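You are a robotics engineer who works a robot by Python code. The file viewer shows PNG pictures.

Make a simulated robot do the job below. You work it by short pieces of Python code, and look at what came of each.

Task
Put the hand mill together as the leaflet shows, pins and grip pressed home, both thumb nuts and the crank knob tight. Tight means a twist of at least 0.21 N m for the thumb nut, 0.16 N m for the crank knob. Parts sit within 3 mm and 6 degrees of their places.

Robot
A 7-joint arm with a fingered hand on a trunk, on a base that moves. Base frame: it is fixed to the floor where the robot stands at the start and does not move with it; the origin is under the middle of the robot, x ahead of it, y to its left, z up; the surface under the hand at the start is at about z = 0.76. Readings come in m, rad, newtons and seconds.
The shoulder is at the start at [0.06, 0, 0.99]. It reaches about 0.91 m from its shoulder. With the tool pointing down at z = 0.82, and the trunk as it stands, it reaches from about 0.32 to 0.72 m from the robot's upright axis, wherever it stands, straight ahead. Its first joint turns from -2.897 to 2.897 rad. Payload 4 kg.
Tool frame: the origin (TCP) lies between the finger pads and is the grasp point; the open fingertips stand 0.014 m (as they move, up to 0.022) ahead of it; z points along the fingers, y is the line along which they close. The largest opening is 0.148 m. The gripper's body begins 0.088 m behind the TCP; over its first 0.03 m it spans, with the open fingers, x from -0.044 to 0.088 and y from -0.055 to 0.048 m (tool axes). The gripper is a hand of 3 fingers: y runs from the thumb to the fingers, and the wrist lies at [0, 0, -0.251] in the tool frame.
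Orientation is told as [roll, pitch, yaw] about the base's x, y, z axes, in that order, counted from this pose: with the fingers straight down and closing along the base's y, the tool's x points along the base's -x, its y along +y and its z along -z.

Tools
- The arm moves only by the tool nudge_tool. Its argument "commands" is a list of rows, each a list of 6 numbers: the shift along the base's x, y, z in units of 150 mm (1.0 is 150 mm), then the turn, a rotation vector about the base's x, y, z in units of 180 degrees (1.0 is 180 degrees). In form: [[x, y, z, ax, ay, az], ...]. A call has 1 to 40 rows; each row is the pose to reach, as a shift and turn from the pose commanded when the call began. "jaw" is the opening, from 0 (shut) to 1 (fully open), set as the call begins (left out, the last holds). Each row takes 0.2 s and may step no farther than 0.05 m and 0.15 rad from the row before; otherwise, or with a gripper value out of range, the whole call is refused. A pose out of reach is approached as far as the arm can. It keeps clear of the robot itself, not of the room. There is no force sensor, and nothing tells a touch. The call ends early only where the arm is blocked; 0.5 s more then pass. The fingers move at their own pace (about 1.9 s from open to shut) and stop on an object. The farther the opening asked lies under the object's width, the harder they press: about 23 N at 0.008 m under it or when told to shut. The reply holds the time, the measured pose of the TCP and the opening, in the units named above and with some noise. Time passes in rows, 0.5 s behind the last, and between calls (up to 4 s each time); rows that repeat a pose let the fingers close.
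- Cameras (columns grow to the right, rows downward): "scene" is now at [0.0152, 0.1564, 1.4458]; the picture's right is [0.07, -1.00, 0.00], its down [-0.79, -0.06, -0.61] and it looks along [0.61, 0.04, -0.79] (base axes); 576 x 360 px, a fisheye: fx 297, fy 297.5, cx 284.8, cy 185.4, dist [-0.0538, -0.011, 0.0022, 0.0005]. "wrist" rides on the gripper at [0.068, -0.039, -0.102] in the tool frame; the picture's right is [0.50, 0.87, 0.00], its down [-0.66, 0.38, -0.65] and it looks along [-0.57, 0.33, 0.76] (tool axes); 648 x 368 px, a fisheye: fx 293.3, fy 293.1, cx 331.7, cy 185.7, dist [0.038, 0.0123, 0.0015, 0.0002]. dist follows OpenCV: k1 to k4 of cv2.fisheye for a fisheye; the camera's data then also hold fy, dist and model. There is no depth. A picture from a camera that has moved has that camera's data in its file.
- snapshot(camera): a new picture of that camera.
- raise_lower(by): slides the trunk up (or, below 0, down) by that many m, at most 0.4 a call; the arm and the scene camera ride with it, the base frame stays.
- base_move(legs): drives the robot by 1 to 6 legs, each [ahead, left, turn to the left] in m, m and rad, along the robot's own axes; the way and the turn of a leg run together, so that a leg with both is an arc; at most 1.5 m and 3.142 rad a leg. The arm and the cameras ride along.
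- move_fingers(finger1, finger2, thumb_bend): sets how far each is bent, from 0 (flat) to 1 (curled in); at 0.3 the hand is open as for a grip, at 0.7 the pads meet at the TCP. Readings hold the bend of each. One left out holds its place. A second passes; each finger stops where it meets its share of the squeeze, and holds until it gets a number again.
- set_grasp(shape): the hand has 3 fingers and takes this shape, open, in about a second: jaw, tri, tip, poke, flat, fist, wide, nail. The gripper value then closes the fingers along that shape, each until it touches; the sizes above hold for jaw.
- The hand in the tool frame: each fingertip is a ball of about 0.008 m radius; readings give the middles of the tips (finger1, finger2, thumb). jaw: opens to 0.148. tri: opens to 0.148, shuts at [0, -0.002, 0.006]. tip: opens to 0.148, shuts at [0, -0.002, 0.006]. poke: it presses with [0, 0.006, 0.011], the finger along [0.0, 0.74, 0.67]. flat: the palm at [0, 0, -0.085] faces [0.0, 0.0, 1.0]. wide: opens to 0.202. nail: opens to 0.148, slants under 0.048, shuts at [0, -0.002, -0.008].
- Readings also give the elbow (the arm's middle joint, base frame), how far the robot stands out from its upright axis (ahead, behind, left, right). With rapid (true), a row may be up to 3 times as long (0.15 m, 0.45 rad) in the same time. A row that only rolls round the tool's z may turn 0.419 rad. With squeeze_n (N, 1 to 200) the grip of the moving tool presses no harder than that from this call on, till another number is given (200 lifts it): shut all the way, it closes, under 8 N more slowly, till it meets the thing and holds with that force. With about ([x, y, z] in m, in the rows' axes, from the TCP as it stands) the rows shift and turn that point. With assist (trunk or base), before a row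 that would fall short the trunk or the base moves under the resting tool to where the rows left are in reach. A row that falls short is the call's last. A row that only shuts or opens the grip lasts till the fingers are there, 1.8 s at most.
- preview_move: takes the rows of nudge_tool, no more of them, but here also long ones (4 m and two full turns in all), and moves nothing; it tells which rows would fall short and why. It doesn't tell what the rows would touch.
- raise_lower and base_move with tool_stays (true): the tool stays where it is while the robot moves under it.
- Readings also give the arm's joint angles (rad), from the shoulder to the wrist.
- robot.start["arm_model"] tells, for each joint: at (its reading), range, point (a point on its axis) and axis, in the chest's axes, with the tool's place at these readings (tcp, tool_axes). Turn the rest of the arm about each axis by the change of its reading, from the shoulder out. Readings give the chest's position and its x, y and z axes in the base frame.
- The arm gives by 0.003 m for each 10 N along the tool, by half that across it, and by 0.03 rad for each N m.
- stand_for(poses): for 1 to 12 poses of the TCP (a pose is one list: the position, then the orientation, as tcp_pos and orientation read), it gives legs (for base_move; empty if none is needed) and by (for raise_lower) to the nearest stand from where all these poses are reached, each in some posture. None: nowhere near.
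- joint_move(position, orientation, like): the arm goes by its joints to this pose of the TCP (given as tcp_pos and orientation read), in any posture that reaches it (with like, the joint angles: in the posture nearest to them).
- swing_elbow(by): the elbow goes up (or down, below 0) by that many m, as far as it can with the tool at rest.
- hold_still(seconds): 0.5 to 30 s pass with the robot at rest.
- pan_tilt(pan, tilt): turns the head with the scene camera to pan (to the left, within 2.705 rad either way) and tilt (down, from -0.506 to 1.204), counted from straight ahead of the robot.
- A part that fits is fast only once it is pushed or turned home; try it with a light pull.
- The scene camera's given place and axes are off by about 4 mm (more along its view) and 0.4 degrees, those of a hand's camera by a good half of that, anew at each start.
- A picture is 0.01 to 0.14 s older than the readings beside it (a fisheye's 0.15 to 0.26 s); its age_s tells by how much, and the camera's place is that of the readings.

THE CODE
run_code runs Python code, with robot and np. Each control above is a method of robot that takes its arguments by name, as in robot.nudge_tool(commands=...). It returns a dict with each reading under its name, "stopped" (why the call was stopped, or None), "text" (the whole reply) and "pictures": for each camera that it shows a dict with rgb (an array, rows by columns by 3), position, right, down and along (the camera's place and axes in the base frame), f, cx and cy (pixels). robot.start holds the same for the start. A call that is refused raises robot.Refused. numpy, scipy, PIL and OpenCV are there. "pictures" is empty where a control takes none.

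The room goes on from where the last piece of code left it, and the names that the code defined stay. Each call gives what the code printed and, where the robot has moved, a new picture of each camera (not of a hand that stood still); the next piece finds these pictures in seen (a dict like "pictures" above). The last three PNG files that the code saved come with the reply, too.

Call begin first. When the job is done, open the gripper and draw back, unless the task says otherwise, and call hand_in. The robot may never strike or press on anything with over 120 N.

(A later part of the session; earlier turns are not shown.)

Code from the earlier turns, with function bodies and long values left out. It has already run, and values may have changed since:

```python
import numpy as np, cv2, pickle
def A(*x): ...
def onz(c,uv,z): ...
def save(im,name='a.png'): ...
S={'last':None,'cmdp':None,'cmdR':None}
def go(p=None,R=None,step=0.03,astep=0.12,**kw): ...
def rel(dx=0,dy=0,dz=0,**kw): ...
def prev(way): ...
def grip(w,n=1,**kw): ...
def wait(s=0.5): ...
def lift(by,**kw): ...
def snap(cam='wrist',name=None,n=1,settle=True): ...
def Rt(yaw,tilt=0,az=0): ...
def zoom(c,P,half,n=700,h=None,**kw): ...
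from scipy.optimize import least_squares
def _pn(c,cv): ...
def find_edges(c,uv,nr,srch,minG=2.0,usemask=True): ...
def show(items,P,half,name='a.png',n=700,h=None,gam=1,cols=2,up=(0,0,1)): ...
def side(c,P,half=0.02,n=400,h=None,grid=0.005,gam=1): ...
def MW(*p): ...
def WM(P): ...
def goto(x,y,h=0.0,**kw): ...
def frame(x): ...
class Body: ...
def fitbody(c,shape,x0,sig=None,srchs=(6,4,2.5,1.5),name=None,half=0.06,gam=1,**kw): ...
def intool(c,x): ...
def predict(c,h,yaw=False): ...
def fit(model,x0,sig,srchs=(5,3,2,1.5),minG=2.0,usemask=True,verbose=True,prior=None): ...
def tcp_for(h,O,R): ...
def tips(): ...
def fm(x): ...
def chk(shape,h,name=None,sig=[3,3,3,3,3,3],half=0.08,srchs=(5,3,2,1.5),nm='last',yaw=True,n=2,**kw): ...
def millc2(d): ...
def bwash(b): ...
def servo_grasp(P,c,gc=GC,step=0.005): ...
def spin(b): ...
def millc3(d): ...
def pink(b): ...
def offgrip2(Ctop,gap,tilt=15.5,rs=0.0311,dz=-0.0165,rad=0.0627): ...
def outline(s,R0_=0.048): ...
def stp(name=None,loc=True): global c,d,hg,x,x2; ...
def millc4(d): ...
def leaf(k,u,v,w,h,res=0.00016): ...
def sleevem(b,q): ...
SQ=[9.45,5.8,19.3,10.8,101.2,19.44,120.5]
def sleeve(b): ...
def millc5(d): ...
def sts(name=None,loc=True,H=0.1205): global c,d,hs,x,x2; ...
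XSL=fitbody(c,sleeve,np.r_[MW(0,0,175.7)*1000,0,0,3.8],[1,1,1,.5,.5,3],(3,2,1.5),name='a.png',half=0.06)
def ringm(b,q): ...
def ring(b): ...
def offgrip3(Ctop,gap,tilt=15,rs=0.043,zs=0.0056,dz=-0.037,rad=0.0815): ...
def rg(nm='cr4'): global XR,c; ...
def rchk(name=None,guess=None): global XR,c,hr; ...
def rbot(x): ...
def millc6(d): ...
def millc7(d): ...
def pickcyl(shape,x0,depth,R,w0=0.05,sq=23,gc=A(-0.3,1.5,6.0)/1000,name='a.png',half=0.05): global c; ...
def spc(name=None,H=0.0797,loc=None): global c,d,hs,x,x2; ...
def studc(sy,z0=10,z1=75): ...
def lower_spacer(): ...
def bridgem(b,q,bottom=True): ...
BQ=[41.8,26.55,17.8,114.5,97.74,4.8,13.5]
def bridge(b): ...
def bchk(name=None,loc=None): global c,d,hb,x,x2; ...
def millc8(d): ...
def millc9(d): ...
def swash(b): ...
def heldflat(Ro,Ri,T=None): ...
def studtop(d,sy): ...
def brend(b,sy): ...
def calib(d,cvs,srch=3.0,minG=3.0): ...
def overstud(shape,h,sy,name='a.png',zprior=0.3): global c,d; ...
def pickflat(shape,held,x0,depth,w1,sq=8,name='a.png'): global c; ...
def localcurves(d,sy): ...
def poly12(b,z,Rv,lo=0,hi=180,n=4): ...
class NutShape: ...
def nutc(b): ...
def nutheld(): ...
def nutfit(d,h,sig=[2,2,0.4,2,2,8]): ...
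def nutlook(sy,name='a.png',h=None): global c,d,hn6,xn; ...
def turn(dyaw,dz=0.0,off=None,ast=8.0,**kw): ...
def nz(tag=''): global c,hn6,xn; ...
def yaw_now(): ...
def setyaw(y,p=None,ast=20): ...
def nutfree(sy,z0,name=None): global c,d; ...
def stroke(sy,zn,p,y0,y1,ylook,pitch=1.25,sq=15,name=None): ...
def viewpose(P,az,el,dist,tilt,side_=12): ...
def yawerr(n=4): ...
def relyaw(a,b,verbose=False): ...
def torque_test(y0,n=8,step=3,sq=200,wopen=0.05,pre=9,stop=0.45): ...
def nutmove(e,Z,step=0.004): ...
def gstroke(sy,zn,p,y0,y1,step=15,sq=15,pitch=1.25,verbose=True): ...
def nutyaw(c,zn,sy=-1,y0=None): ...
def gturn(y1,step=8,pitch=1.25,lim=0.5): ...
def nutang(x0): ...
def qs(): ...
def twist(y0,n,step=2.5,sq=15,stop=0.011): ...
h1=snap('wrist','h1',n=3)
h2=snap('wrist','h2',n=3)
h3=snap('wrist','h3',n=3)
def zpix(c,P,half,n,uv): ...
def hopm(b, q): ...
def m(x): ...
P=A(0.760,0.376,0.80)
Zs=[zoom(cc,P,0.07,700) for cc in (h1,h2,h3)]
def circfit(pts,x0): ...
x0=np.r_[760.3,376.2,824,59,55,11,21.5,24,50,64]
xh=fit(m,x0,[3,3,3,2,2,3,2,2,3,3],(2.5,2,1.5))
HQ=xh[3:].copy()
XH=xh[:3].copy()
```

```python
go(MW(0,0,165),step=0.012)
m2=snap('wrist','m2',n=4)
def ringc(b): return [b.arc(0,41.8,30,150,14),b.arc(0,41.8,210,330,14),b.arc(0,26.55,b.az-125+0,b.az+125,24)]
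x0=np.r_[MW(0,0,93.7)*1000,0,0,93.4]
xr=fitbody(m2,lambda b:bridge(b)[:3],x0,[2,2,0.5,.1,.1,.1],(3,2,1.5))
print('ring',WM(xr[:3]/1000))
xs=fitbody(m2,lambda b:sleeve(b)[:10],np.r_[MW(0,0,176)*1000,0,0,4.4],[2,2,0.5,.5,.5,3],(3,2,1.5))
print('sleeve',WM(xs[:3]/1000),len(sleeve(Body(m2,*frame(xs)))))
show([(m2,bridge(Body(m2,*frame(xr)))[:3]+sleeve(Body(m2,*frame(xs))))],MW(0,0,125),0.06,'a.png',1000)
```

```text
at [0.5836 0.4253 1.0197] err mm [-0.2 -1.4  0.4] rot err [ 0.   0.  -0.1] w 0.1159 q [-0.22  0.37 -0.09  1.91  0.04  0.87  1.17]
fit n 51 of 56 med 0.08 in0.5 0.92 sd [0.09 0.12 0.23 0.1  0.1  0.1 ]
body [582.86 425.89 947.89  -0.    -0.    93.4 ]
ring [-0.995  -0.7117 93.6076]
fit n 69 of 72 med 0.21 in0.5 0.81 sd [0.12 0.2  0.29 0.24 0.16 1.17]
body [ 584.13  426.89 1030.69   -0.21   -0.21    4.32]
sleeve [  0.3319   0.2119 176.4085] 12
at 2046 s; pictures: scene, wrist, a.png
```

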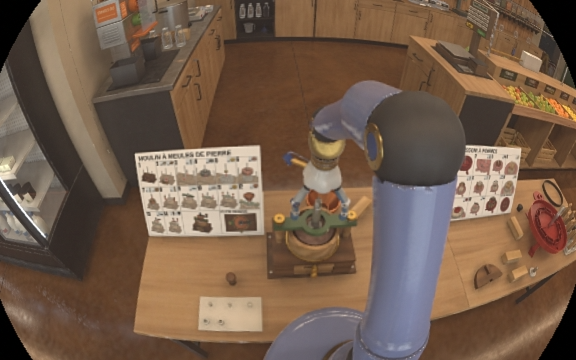

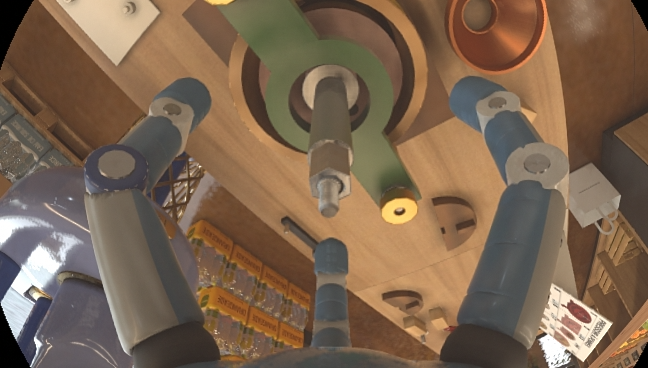

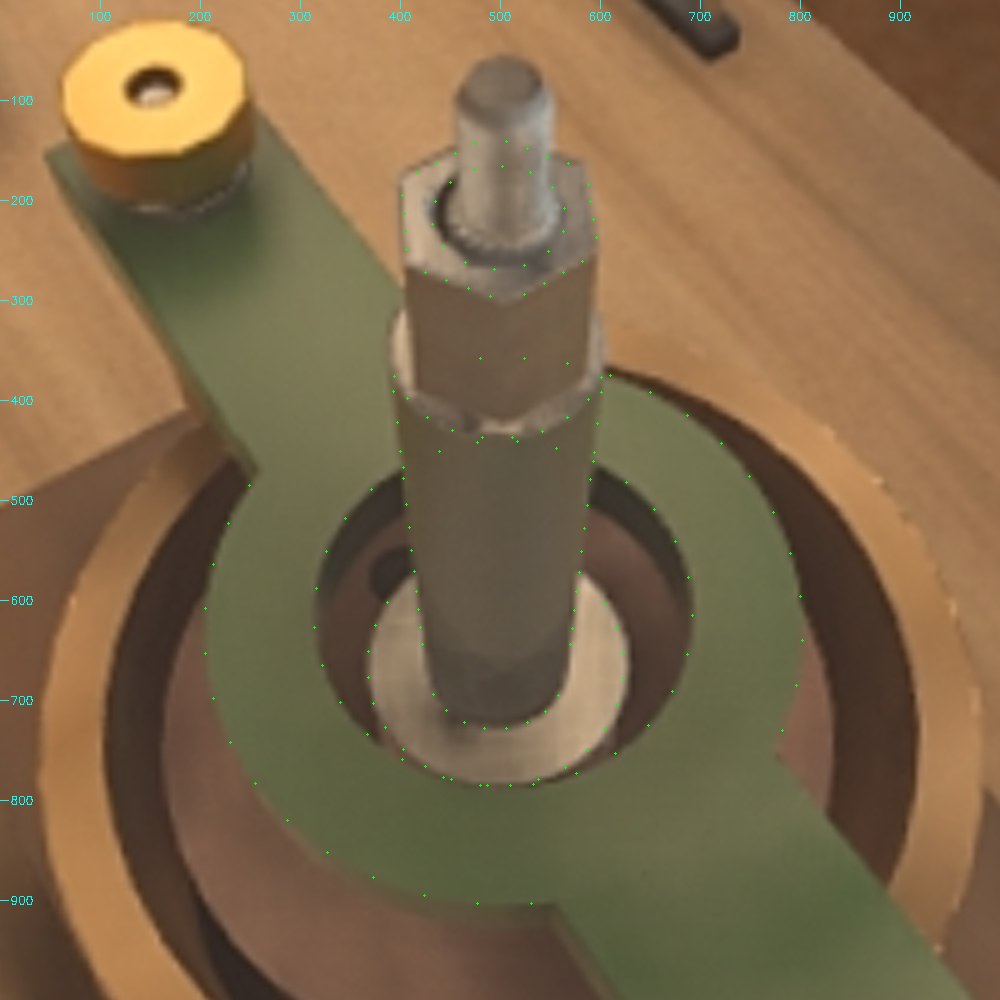

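```python
RC=xr[:3].copy(); XS2=xs.copy()
go(MW(0,0,250),step=0.02)
grip(0.14)
go(A(0.7603,0.3769,1.10),Rt(205))
go(A(0.7603,0.3769,0.88),step=0.02)
def hop(b):
    Ro,Ri,band,Rni,Rno,zn,zb=HQ
    return [b.circ(0,Ro,60),b.circ(0,Ri,60),b.far(-band,Ri,50,16),b.circ(-zn,Rni,24),b.circ(-zn,Rno,24),b.far(-zb,Rni,45,8)]
c=snap('wrist','a',n=3); x=fitbody(c,hop,np.r_[XH,0,0],[3,3,1,.2,.2],(3,2,1.5),name='a.png',half=0.08); tips()
```

```text
at [0.5834 0.4258 1.1047] err mm [-0.4 -0.9  0.4] rot err [ 0.  -0.1 -0. ] w 0.1159 q [-0.23  0.25 -0.09  1.78  0.02  1.11  1.18]
at [0.5829 0.4255 1.1047] err mm [-0.9 -1.2  0.4] rot err [ 0.  -0.1 -0.1] w 0.1392 q [-0.23  0.25 -0.09  1.78  0.02  1.1   1.18]
at [0.7596 0.3756 1.0999] err mm [-0.7 -1.3 -0.1] rot err [0.  0.2 0. ] w 0.1393 q [-0.08  0.82 -0.12  0.87  0.09  1.46  1.12]
at [0.7615 0.3741 0.8803] err mm [ 1.2 -2.8  0.3] rot err [0.  0.1 0. ] w 0.1393 q [-0.06  1.05 -0.08  1.12  0.09  0.97  1.11]
fit n 192 of 192 med 0.09 in0.5 1.00 sd [0.05 0.05 0.09 0.08 0.08]
body [761.25 377.05 825.49   0.03  -0.08]
bend [0.32, 0.32, 0.33] r [77.9 78.7 78.3] z [6.1 6.2 6.3] w 0.1393
at 2054 s; pictures: scene, wrist, a.png
```

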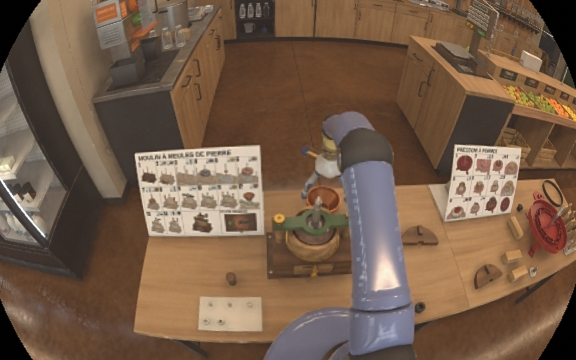

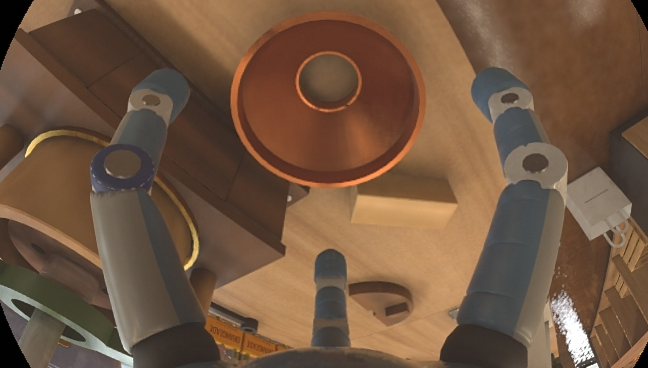

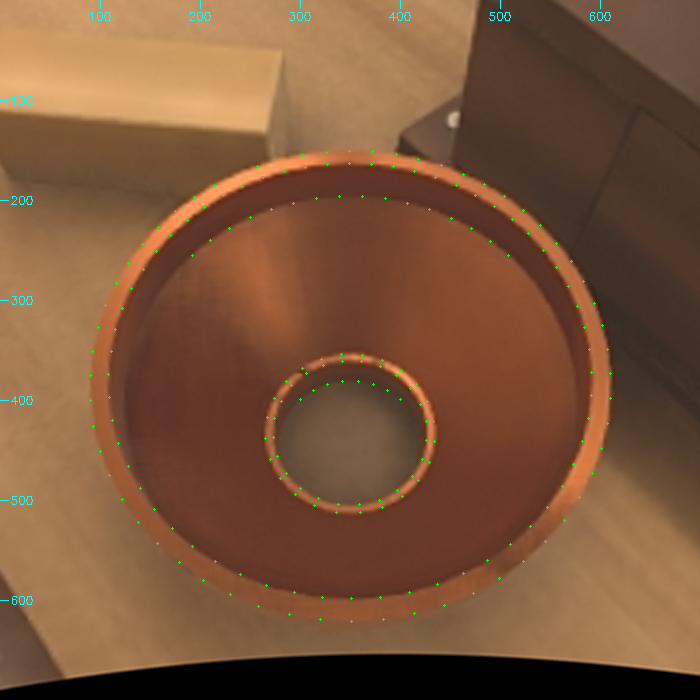

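```python
x,hh=pickcyl(hop,x,0.0085,None,half=0.08)
print(x)
```

```text
fit n 192 of 192 med 0.09 in0.5 1.00 sd [0.05 0.05 0.09 0.08 0.08]
body [761.31 377.01 825.41   0.06  -0.09]
shift [ -0.76   3.08 -57.2 ]
at [0.7583 0.3775 0.8234] err mm [-1.2 -2.5  0.6] rot err [ 0.  -0.2  0. ] w 0.1393 q [-0.07  1.16 -0.08  1.1   0.1   0.88  1.11]
fit n 191 of 192 med 0.12 in0.5 0.97 sd [0.04 0.04 0.05 0.06 0.06]
body [759.76 377.51 825.51   0.11  -0.01]
shift [ 0.81  0.77 -0.06]
at [0.7603 0.3785 0.8233] err mm [-0.1 -2.2  0.6] rot err [ 0.  -0.2  0. ] w 0.1393 q [-0.07  1.16 -0.08  1.1   0.1   0.88  1.11]
fit n 190 of 192 med 0.10 in0.5 0.98 sd [0.04 0.04 0.05 0.06 0.06]
body [761.15 377.26 825.42   0.12  -0.03]
in tool [ 0.172   2.0494 -2.7665]
[761.1489 377.2604 825.4195   0.1176  -0.032 ]
at 2057 s; pictures: scene, wrist, a.png
```

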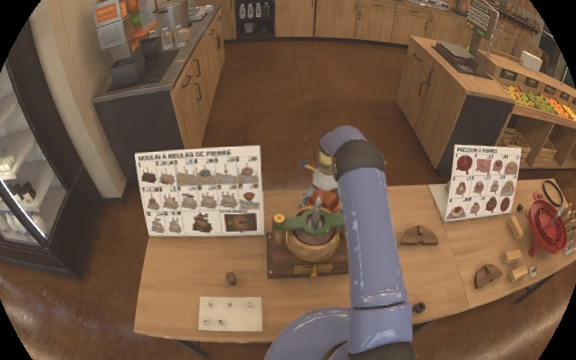

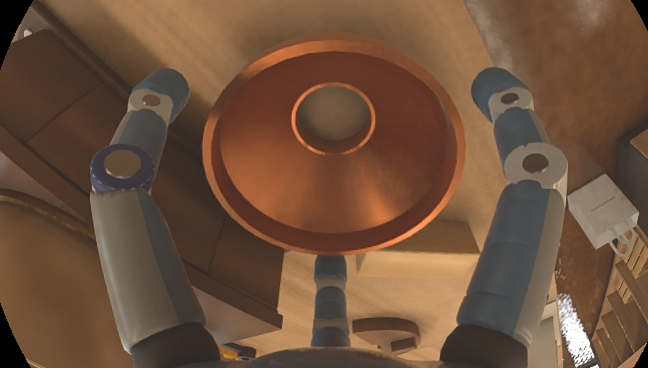

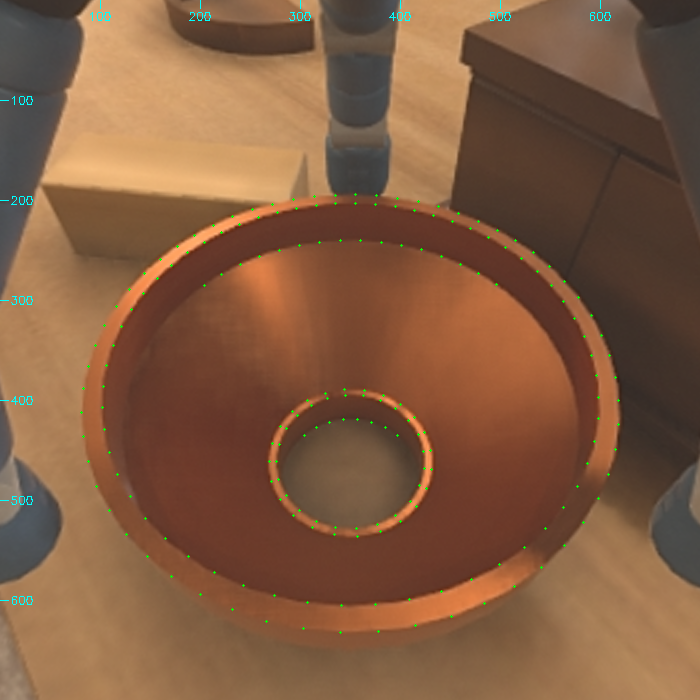

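```python
grip(0.124); grip(0.0,n=3,squeeze_n=18); wait(1); tips()
c,x,hh=chk(hop,hh,yaw=False,sig=[3,3,3,3,3])
rel(0,0,0.008,step=0.003)
c,x,hh=chk(hop,hh,name='a.png',yaw=False,sig=[3,3,3,3,3]); tips()
```

```text
at [0.7603 0.3785 0.8233] err mm [-0.1 -2.2  0.6] rot err [ 0.  -0.2  0. ] w 0.1215 q [-0.07  1.16 -0.08  1.1   0.1   0.88  1.11]
at [0.7603 0.3783 0.8235] err mm [-0.1 -2.4  0.8] rot err [ 0.  -0.2  0. ] w 0.1104 q [-0.07  1.16 -0.08  1.1   0.1   0.88  1.11]
bend [0.41, 0.4, 0.41] r [60.4 63.2 65.4] z [5.8 6.6 6.4] w 0.1102
fit n 107 of 192 med 0.34 in0.5 0.67 sd [0.13 0.09 0.14 0.14 0.13]
body [763.01 376.42 825.12   3.38   4.2 ]
in tool [ 1.49  3.45 -2.3 ] drot [ 4.76 -2.46  0.01]
at [0.7606 0.3784 0.8308] err mm [ 0.2 -2.3  0.1] rot err [ 0.  -0.2  0. ] w 0.1102 q [-0.07  1.14 -0.08  1.11  0.1   0.89  1.11]
fit n 124 of 192 med 0.44 in0.5 0.55 sd [0.14 0.08 0.14 0.13 0.14]
body [763.01 376.51 832.16   3.24   4.74]
in tool [ 1.26  3.28 -1.6 ] drot [ 0.04 -0.47 -0.06]
bend [0.41, 0.4, 0.41] r [62.1 63.2 65.4] z [5.9 6.6 6.4] w 0.1102
at 2063 s; pictures: scene, wrist, a.png
```

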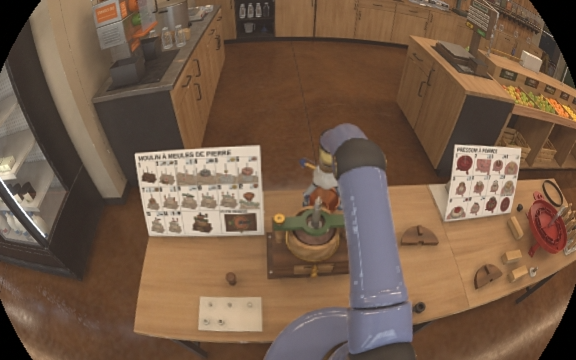

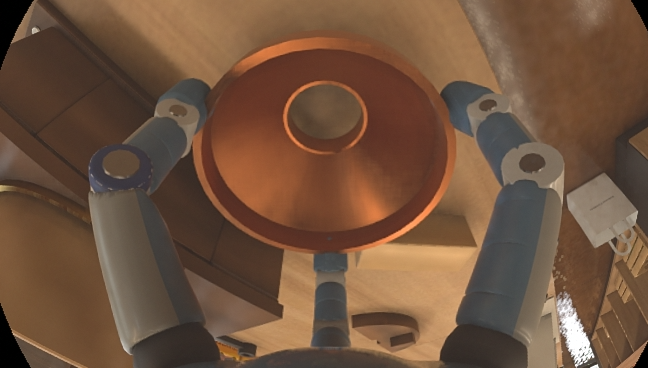

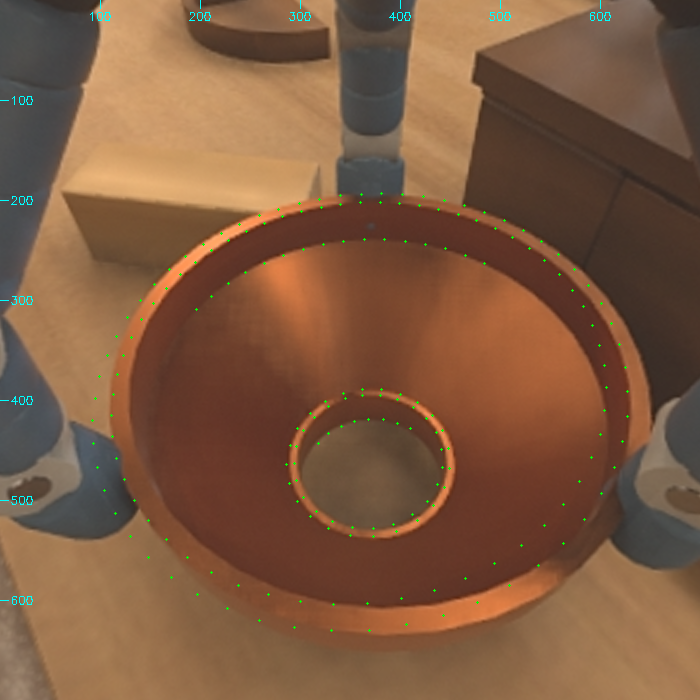

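```python
def multifit(c,shape,x0,sig,offs,srchs=(3,2,1.5),**kw):
    best=None
    for o in offs:
        xx=np.array(x0,float); xx[:len(o)]+=o
        x=fitbody(c,shape,xx,sig,srchs,verbose=False,**kw)
        cv=shape(Body(c,*frame(x))); n=0
        for k in cv:
            uv,nr=_pn(c,k); e,ok,g=find_edges(c,uv,nr,1.5,2.0,False); n+=(ok&(np.abs(((e-uv)*nr).sum(1))<0.5)).sum()
        if best is None or n>best[0]: best=(n,x)
    print('best',best[0],np.round(best[1],2)); return best[1]
x=multifit(c,hop,np.r_[759,379,832.5,0,0],[3,3,3,3,3],[(0,0),(-2,2),(-3,1),(-1,3)])
hh=intool(c,x); print(hh[0]*1000)
show([(c,hop(Body(c,*frame(x))))],x[:3]/1000,0.08,'a.png',800)
```

```text
body [758.31 380.44 833.02   0.24   0.18]
body [758.31 380.44 833.02   0.24   0.18]
body [758.31 380.44 833.02   0.24   0.18]
body [758.31 380.44 833.02   0.24   0.18]
best 177 [758.31 380.44 833.02   0.24   0.18]
[-1.3355 -2.267  -2.4682]
at 2063 s; pictures: a.png
```

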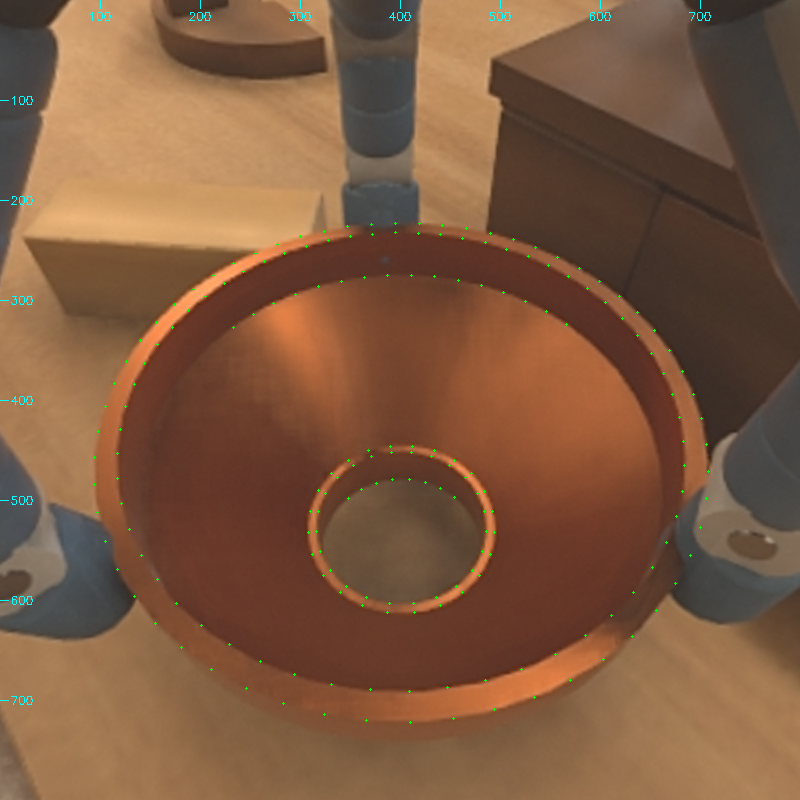

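```python
go(A(0.7603,0.38,1.02),step=0.02)
c,x,hh=chk(hop,hh,yaw=False,sig=[2,2,2,2,2],srchs=(3,2,1.5))
go(A(0.72,0.39,1.145),Rt(210),step=0.02)
pt=tcp_for(hh,np.r_[RC[:2]/1000,1.140],Rt(210))
go(pt,Rt(210),step=0.02)
c,x,hh=chk(hop,hh,name='a.png',yaw=False,sig=[2,2,2,2,2],srchs=(3,2,1.5)); tips()
print(WM(x[:3]/1000))
```

```text
at [0.7602 0.379  1.0218] err mm [-0.1 -1.   1.8] rot err [ 0.  -0.2  0. ] w 0.1102 q [-0.08  0.86 -0.11  1.05  0.09  1.24  1.12]
fit n 161 of 192 med 0.11 in0.5 0.97 sd [0.06 0.05 0.07 0.07 0.07]
body [ 757.76  381.74 1023.45    0.23    0.07]
in tool [-1.22 -2.34 -2.44] drot [-0.03  0.   -0.01]
at [0.7202 0.3893 1.1456] err mm [ 0.2 -0.7  0.6] rot err [ 0.  -0.3 -0.2] w 0.1102 q [-0.1   0.64 -0.1   1.05  0.06  1.45  1.07]
at [0.5843 0.4249 1.1368] err mm [-0.8  0.4 -0.8] rot err [ 0.  -0.3 -0.2] w 0.1101 q [-0.22  0.22 -0.09  1.72  0.02  1.2   1.18]
fit n 161 of 192 med 0.12 in0.5 0.97 sd [0.06 0.04 0.07 0.06 0.07]
body [ 582.84  426.28 1139.01    0.2     0.05]
in tool [-1.12 -2.43 -2.41] drot [-0.01 -0.01  4.79]
bend [0.41, 0.4, 0.41] r [60.9 63.6 66.7] z [5.7 5.8 5.7] w 0.1101
[ -0.987   -0.3193 284.7348]
at 2070 s; pictures: scene, wrist, a.png
```

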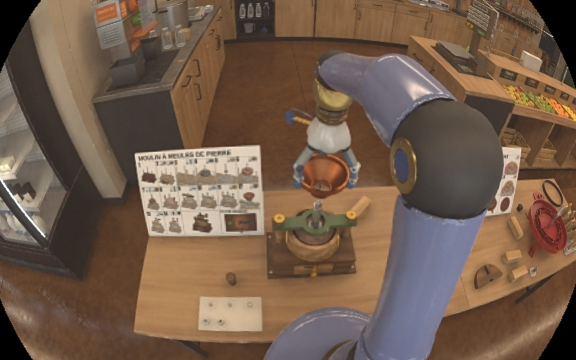

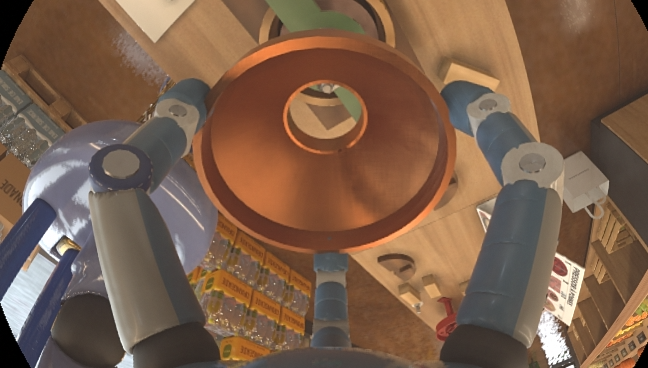

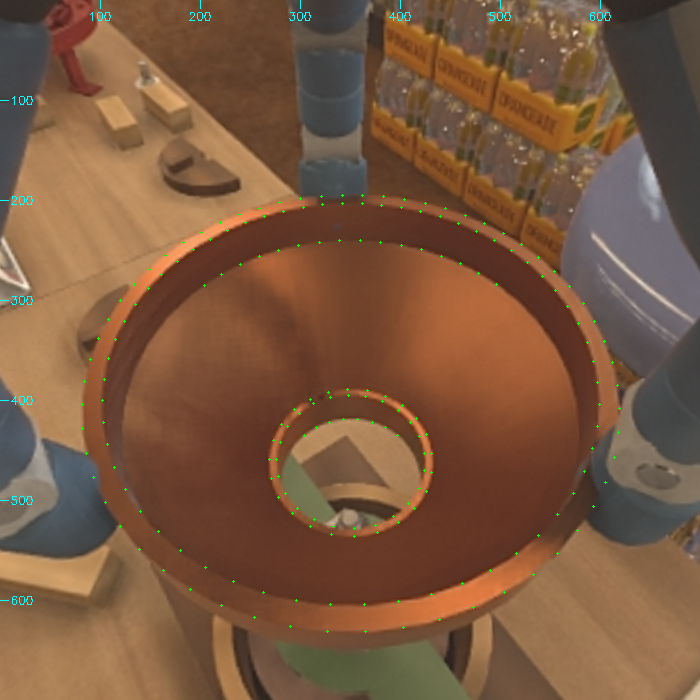

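```python
rel(0,0,-0.045,step=0.012)
c,x,hh=chk(hop,hh,yaw=False,sig=[2,2,2,2,2],srchs=(3,2,1.5)); print(WM(x[:3]/1000))
rel(0,0,(166-WM(x[:3]/1000)[2])/1000,step=0.012)
def slv(b):
    cv=sleeve(b); return cv[:10]
def hoplook(name='a.png'):
    global c,x,hh,xs
    c=snap('wrist','hl',n=4)
    x=fitbody(c,hop,predict(c,hh,False),[2,2,2,2,2],(3,2,1.5),verbose=False); hh=intool(c,x)
    xs=fitbody(c,slv,XS2,[2,2,1.5,.1,.1,2],(3,2,1.5),verbose=False)
    O,M=frame(x); bot=(O+M@A(0,0,-0.067))*1000
    e=bot-(RC+(xs[:3]-XS2[:3])); print('sleeve shift',np.round(xs[:3]-XS2[:3],2),'neck bottom from ring centre',np.round(e,2),'tilt',np.round(x[3:5],2),'in tool',np.round(hh[0]*1000,2))
    if name: show([(c,hop(Body(c,*frame(x)))+slv(Body(c,*frame(xs))))],x[:3]/1000+A(0,0,-0.01),0.07,name,900)
    return e
e=hoplook()
```

```text
at [0.5843 0.4227 1.0939] err mm [-0.8 -1.8  1.3] rot err [ 0.  -0.1 -0.2] w 0.1101 q [-0.22  0.27 -0.09  1.8   0.03  1.08  1.17]
fit n 162 of 192 med 0.11 in0.5 0.98 sd [0.06 0.04 0.07 0.06 0.08]
body [ 582.91  424.78 1096.08    0.2     0.09]
in tool [-1.14 -2.43 -2.43] drot [-0.01 -0.02  0.04]
[ -1.0118  -1.8208 241.7952]
at [0.5842 0.4235 1.0163] err mm [-0.9 -1.  -0.5] rot err [ 0.  -0.1 -0.2] w 0.1101 q [-0.22  0.37 -0.08  1.91  0.04  0.86  1.16]
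body [ 582.03  425.62 1019.24    0.21    0.11]
body [ 583.99  427.68 1031.47   -0.2    -0.15    4.  ]
sleeve shift [-0.13  0.79  0.78] neck bottom from ring centre [-0.83 -0.81  3.57] tilt [0.21 0.11] in tool [-1.11 -2.42 -2.43]
at 2074 s; pictures: scene, wrist, a.png
```

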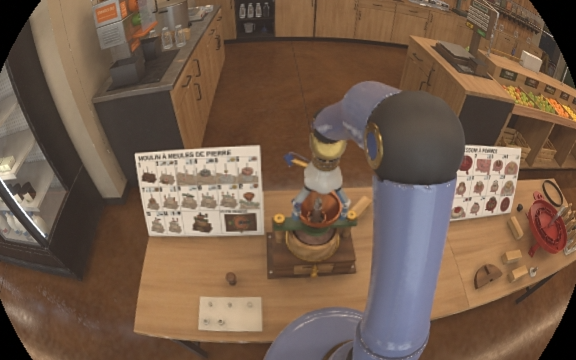

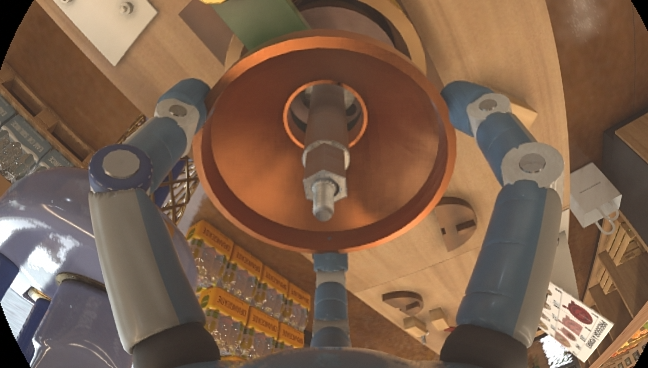

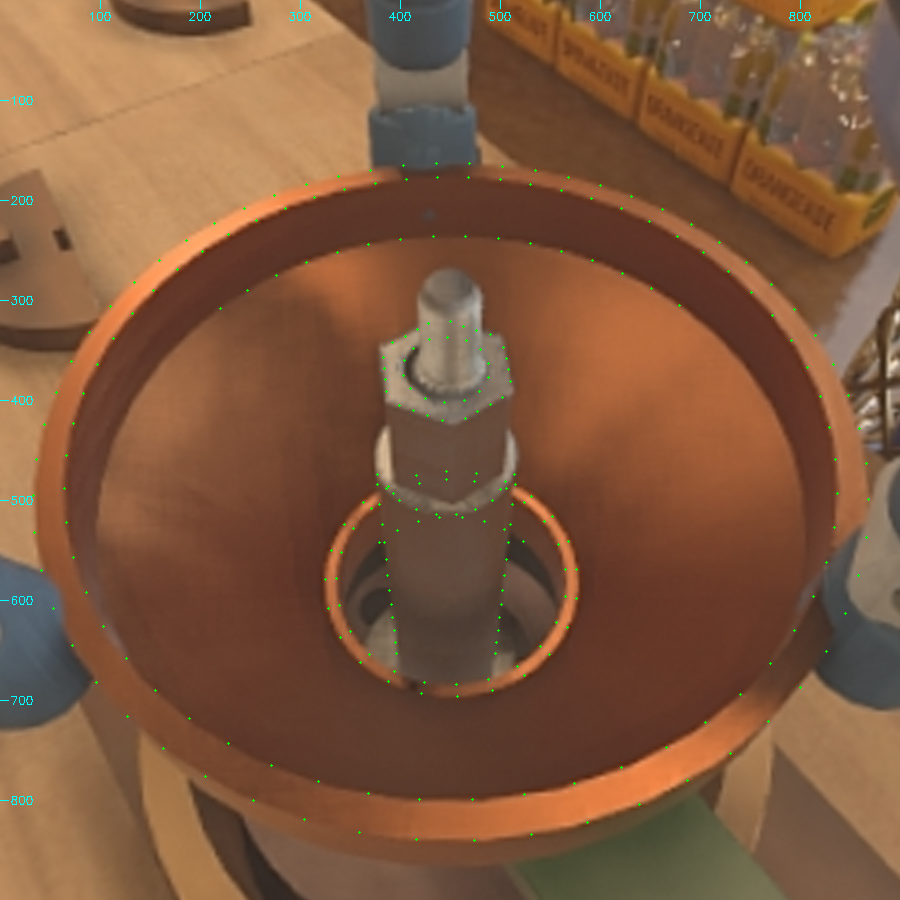

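```python
go(S['cmdp']+A(0.0008,0.0006,-0.002),step=0.002); e=hoplook(None)
for k in range(3):
    rel(0,0,-0.004,step=0.002); e=hoplook('a.png')
    if S['last']['tcp_pos'][2]-S['cmdp'][2]>0.0025: break
```

```text
at [0.5854 0.4231 1.0153] err mm [-0.5 -2.   0.5] rot err [ 0.  -0.1 -0.2] w 0.1102 q [-0.22  0.38 -0.08  1.91  0.04  0.86  1.16]
body [ 583.27  425.99 1017.17    0.14    0.11]
body [ 583.96  427.46 1030.88   -0.23   -0.15    4.91]
sleeve shift [-0.16  0.57  0.19] neck bottom from ring centre [ 0.45 -0.31  2.1 ] tilt [0.14 0.11] in tool [-1.12 -2.68 -2.38]
at [0.5848 0.4216 1.013 ] err mm [-1.1 -3.5  2.2] rot err [ 0.1 -0.2 -0.2] w 0.1103 q [-0.21  0.38 -0.08  1.91  0.04  0.85  1.16]
body [ 582.83  424.16 1014.64    0.09    0.11]
body [ 584.    426.33 1031.89   -0.24   -0.17    4.01]
sleeve shift [-0.13 -0.56  1.2 ] neck bottom from ring centre [-0.03 -1.06 -1.45] tilt [0.09 0.11] in tool [-1.14 -2.69 -2.37]
at [0.5866 0.424  1.0078] err mm [ 0.7 -1.1  1. ] rot err [ 0.1 -0.2 -0.2] w 0.1061 q [-0.21  0.39 -0.08  1.92  0.04  0.84  1.16]
body [ 584.09  426.19 1009.44    0.39    0.31]
body [ 584.57  428.01 1030.92   -0.25   -0.19    4.48]
sleeve shift [0.44 1.12 0.24] neck bottom from ring centre [ 0.42 -0.36 -5.68] tilt [0.39 0.31] in tool [-0.77 -2.78 -2.4 ]
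at [0.5855 0.424  1.0039] err mm [-0.4 -1.1  1.1] rot err [ 0.1 -0.2 -0.2] w 0.1057 q [-0.21  0.4  -0.08  1.92  0.04  0.82  1.16]
body [ 583.56  426.09 1006.02    0.43    0.36]
body [ 584.96  427.95 1032.05   -0.25   -0.2     4.17]
sleeve shift [0.83 1.06 1.36] neck bottom from ring centre [ -0.55  -0.37 -10.23] tilt [0.43 0.36] in tool [-0.89 -2.86 -2.41]
at 2079 s; pictures: scene, wrist, a.png
```

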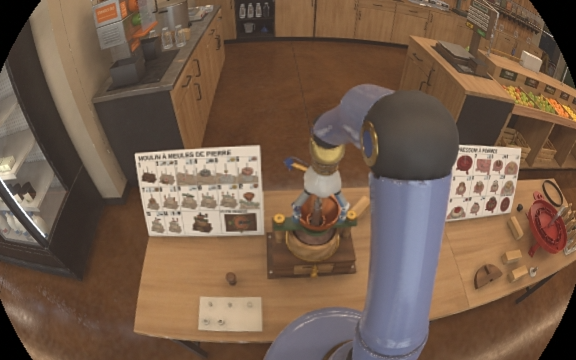

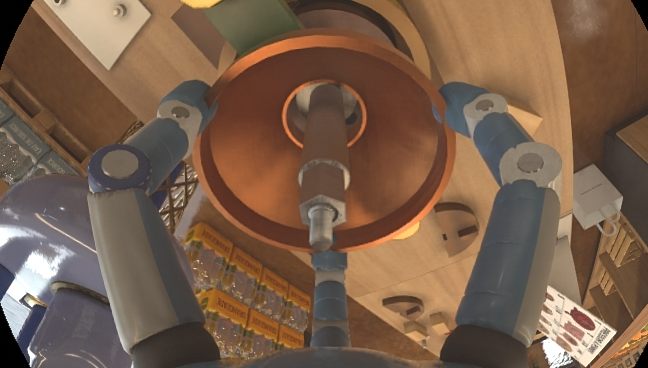

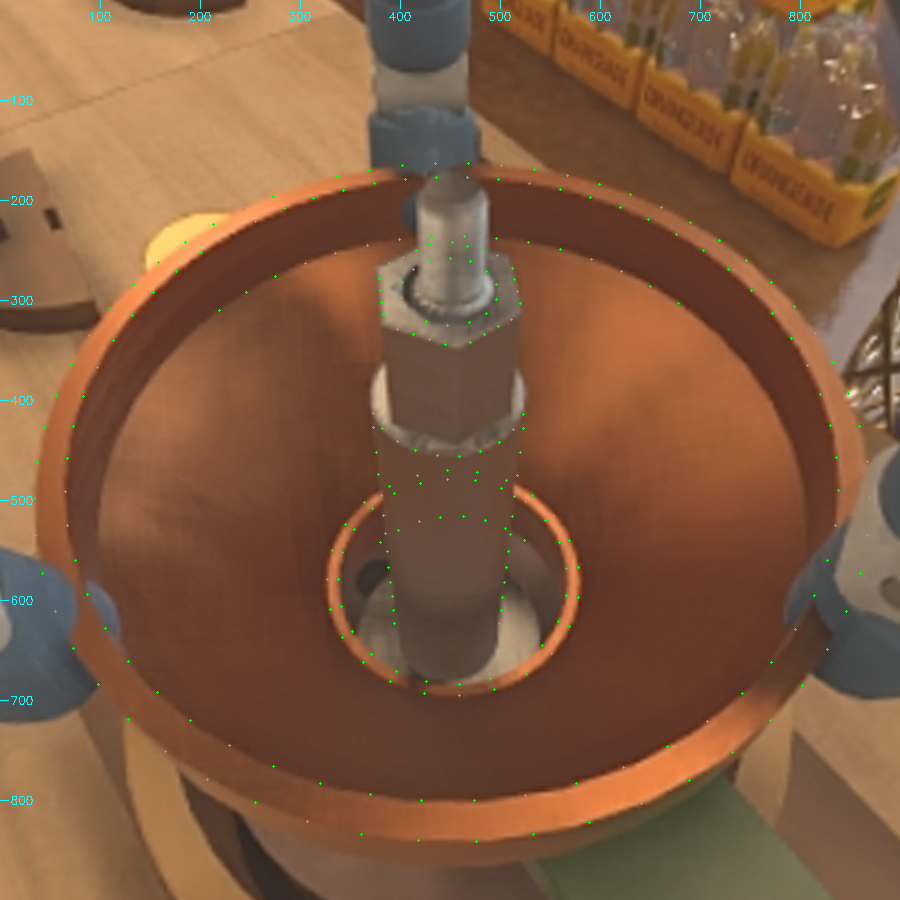

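```python
grip(0.0,squeeze_n=10)
for k in range(5):
    rel(0,0,-0.002,step=0.002); e=hoplook('a.png')
    if S['last']['tcp_pos'][2]-S['cmdp'][2]>0.0025 or hh[0][2]<-0.0035: break
```

```text
at [0.5855 0.4239 1.0041] err mm [-0.4 -1.2  1.3] rot err [ 0.1 -0.2 -0.2] w 0.1056 q [-0.21  0.4  -0.08  1.92  0.04  0.82  1.16]
at [0.5856 0.4243 1.0022] err mm [-0.3 -0.8  1.4] rot err [ 0.1 -0.2 -0.2] w 0.1056 q [-0.21  0.4  -0.08  1.92  0.04  0.82  1.16]
body [ 582.87  426.46 1004.45    0.21    0.18]
body [ 584.24  427.78 1031.86   -0.24   -0.17    4.49]
sleeve shift [0.11 0.88 1.17] neck bottom from ring centre [ -0.31  -0.06 -11.61] tilt [0.21 0.18] in tool [-0.94 -3.21 -2.61]
at [0.5865 0.4226 1.0001] err mm [ 0.6 -2.5  1.3] rot err [ 0.  -0.3 -0.2] w 0.105 q [-0.22  0.4  -0.08  1.92  0.04  0.82  1.16]
body [ 583.87  424.98 1002.46    0.25    0.17]
body [ 584.73  426.61 1031.26   -0.22   -0.13    3.92]
sleeve shift [ 0.6  -0.28  0.57] neck bottom from ring centre [  0.22  -0.34 -13.  ] tilt [0.25 0.17] in tool [-0.98 -2.59 -2.58]
at [0.5863 0.4228 0.9996] err mm [ 0.4 -2.3  2.8] rot err [ 0.  -0.3 -0.2] w 0.1034 q [-0.22  0.4  -0.08  1.92  0.04  0.81  1.16]
body [ 584.27  426.39 1001.71    0.14   -0.03]
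body [ 585.05  427.79 1030.76   -0.21   -0.17    4.49]
sleeve shift [0.92 0.9  0.07] neck bottom from ring centre [  0.52  -0.24 -13.25] tilt [ 0.14 -0.03] in tool [-1.   -2.55 -3.01]
at [0.5862 0.4241 0.9987] err mm [ 0.3 -1.   3.9] rot err [ 0.  -0.3 -0.2] w 0.103 q [-0.22  0.4  -0.08  1.92  0.04  0.81  1.16]
body [ 584.19  426.53 1001.74    0.07   -0.05]
body [ 585.01  427.89 1030.78   -0.22   -0.19    3.67]
sleeve shift [0.88 1.   0.09] neck bottom from ring centre [  0.51  -0.27 -13.23] tilt [ 0.07 -0.05] in tool [-1.05 -2.76 -3.42]
at 2084 s; pictures: scene, wrist, a.png
```

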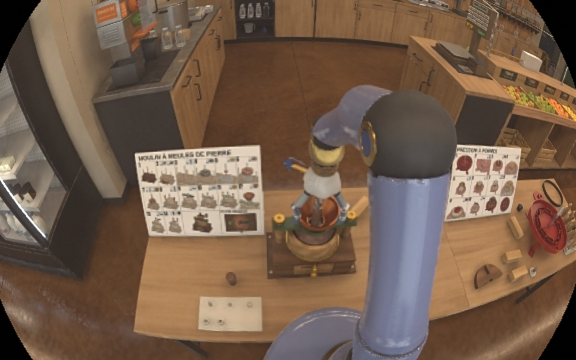

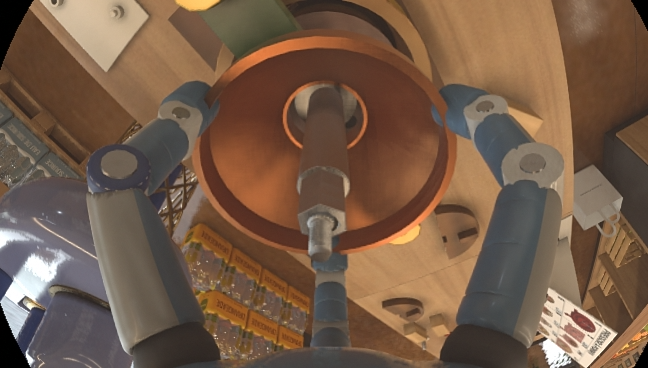

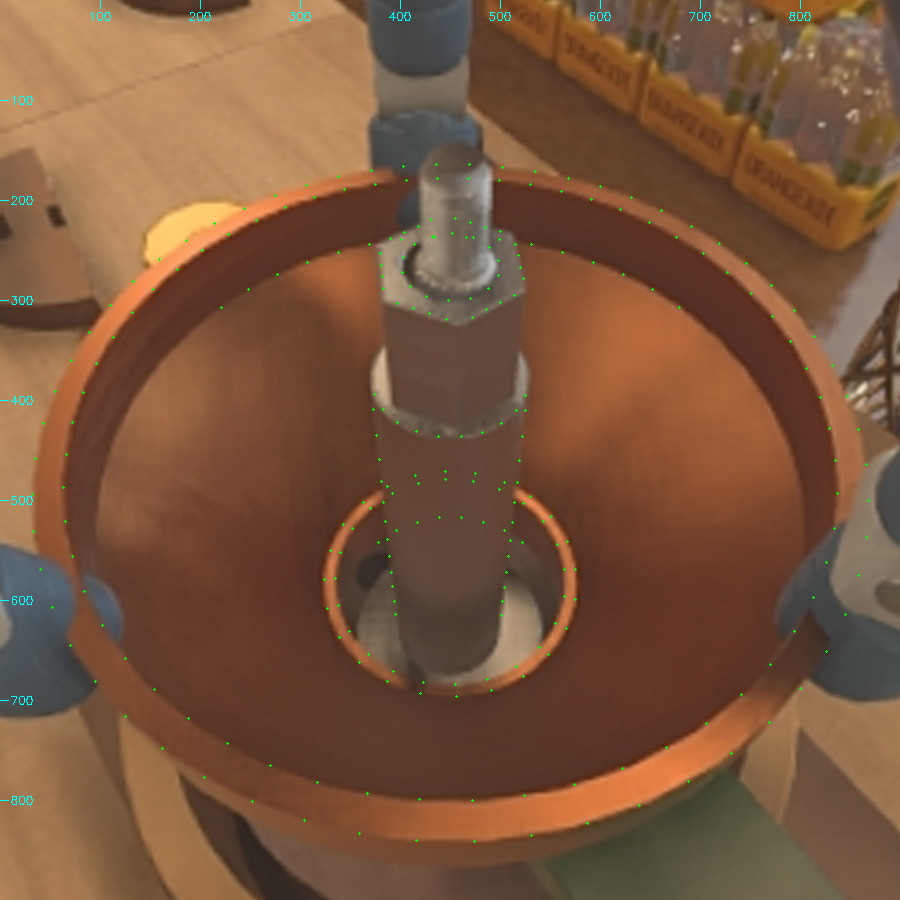

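```python
rel(0,0,0.0025,step=0.002)
grip(0.125); grip(0.136); wait(0.5); tips()
c=snap('wrist','a',n=4); x=fitbody(c,hop,x,[2,2,2,2,2],(3,2,1.5),name='a.png',half=0.08); print(WM(x[:3]/1000))
XHP=x.copy()
```

```text
at [0.5859 0.4241 0.999 ] err mm [ 0.  -1.   1.7] rot err [ 0.  -0.3 -0.2] w 0.1029 q [-0.22  0.4  -0.08  1.93  0.04  0.81  1.16]
at [0.5857 0.4244 0.9986] err mm [-0.2 -0.7  1.3] rot err [ 0.1 -0.1 -0.2] w 0.1241 q [-0.22  0.4  -0.08  1.93  0.04  0.81  1.16]
at [0.5857 0.4244 0.9986] err mm [-0.2 -0.7  1.3] rot err [ 0.1 -0.1 -0.2] w 0.1346 q [-0.22  0.4  -0.08  1.93  0.04  0.81  1.16]
bend [0.33, 0.33, 0.34] r [76.2 76.1 76.3] z [6.5 5.8 5.9] w 0.1347
fit n 173 of 192 med 0.11 in0.5 0.95 sd [0.04 0.04 0.06 0.06 0.06]
body [ 584.2   426.35 1002.78    0.12    0.04]
[  0.3705  -0.3284 148.4987]
at 2087 s; pictures: scene, wrist, a.png
```

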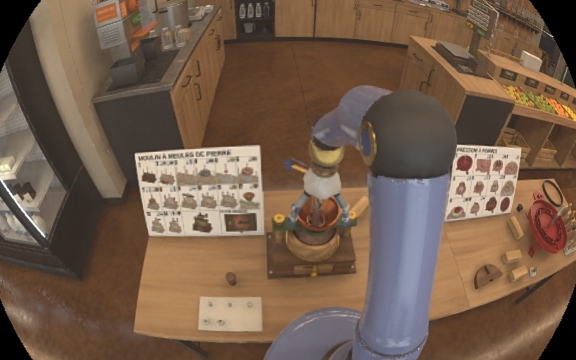

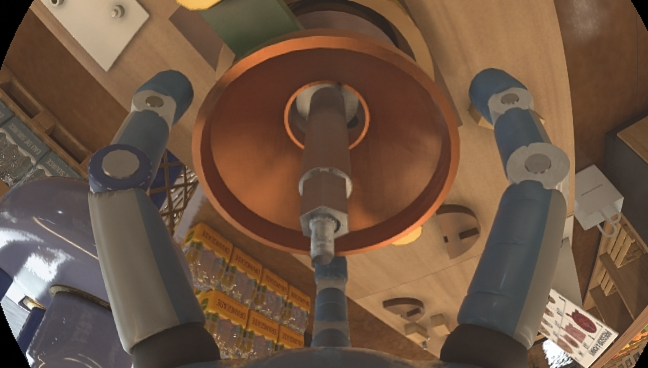

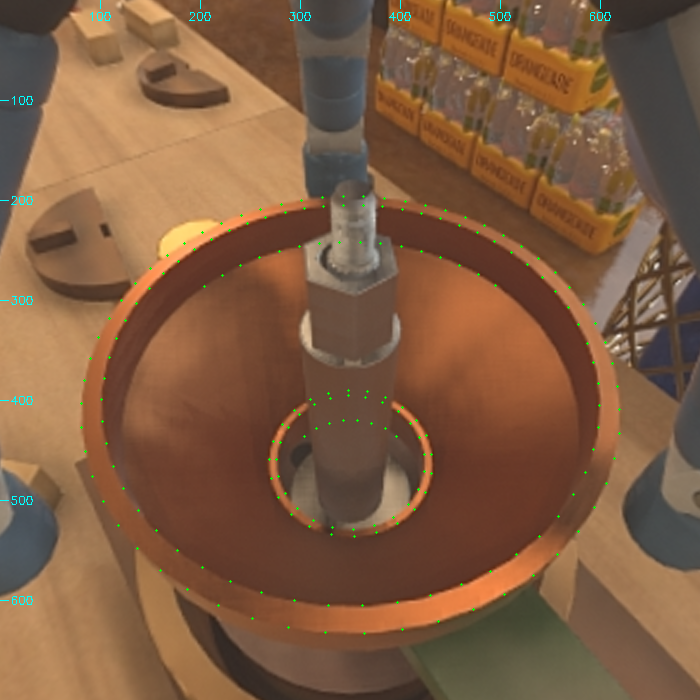

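```python
rel(0,0,0.03,step=0.01); rel(0,0,0.08,step=0.02)
grip(0.04)
goto(-0.06,0.42)
lift(-0.07)
print(S['cmdp'],S['last']['chest position'])
p,R_=viewpose(MW(0,0,105),183,4,0.26,30,-12)
print(p,R_)
setyaw(321,A(0.40,0.45,1.05))
prev([(p+A(-0.02,0,0.05),R_),(p,R_)])
```

```text
at [0.5854 0.4224 1.0276] err mm [-0.5 -2.7  0.3] rot err [ 0.1 -0.1 -0.2] w 0.1347 q [-0.22  0.35 -0.09  1.9   0.04  0.89  1.17]
at [0.5849 0.4234 1.1078] err mm [-1.  -1.7  0.5] rot err [ 0.1 -0.1 -0.2] w 0.1347 q [-0.22  0.25 -0.09  1.78  0.03  1.12  1.18]
at [0.585  0.4234 1.1082] err mm [-0.9 -1.7  0.9] rot err [ 0.1 -0.1 -0.2] w 0.0405 q [-0.22  0.25 -0.09  1.77  0.03  1.12  1.18]
t 2093.5 tcp [0.4265, 0.4804, 1.1079] rpy [  -0.1    0.1 -150.4] w 0.0411 bend [0.59, 0.59, 0.59] q [-0.22  0.25 -0.09  1.77  0.03  1.12  1.18] stop None
[-0.0539, 0.4173, -0.004]
t 2095.4 tcp [0.4254, 0.48, 1.039] rpy [  -0.1    0.1 -150.4] w 0.0411 bend [0.59, 0.59, 0.59] q [-0.22  0.25 -0.1   1.77  0.03  1.12  1.17] stop None
[0.4254 0.4807 1.0385] [-0.0559, 0.4186, 1.0803]
[0.4422 0.3943 0.9283] [[-0.6625  0.5632  0.4938]
 [ 0.6112  0.7876 -0.0782]
 [-0.433   0.25   -0.866 ]]
every row is in reach
fingertips at the last pose, as now bent (base frame): [[0.437, 0.419, 0.916], [0.469, 0.39, 0.937], [0.429, 0.371, 0.916]]
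at 2099 s; pictures: scene, wrist
```

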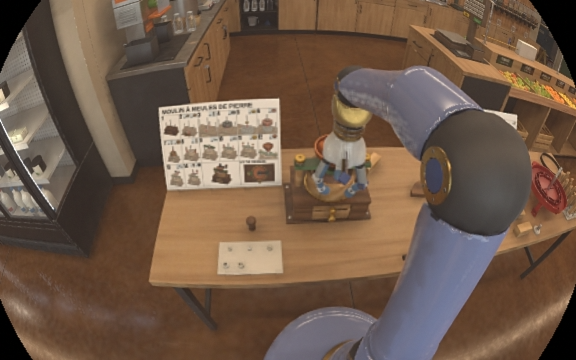

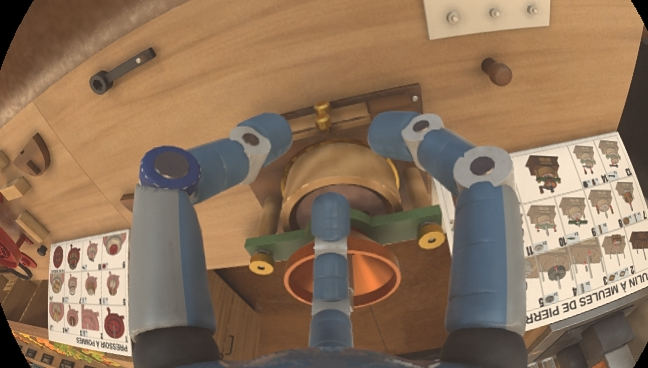

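```python
p,R_=viewpose(MW(0,0,105),183,3,0.28,30,-22)
go(p+A(-0.02,0,0.08),R_); go(p,R_,step=0.02)
sv=snap('wrist','sv',n=4)
save(side(sv,MW(0,0,115),half=0.125,n=1400,h=0.09 if False else None,grid=0.01),'a.png')
```

```text
at [0.3986 0.3739 1.0061] err mm [1.7 0.8 1.3] rot err [ 0.3 -0.1  0.3] w 0.0411 q [ 0.08 -0.06  0.05  2.39 -0.45  0.34 -0.35]
at [0.4167 0.3736 0.9247] err mm [-0.2  0.5 -0.1] rot err [0.2 0.1 0.3] w 0.0411 q [-0.15  0.2  -0.18  2.42 -1.39  0.12  0.62]
at 2102 s; pictures: scene, wrist, a.png
```

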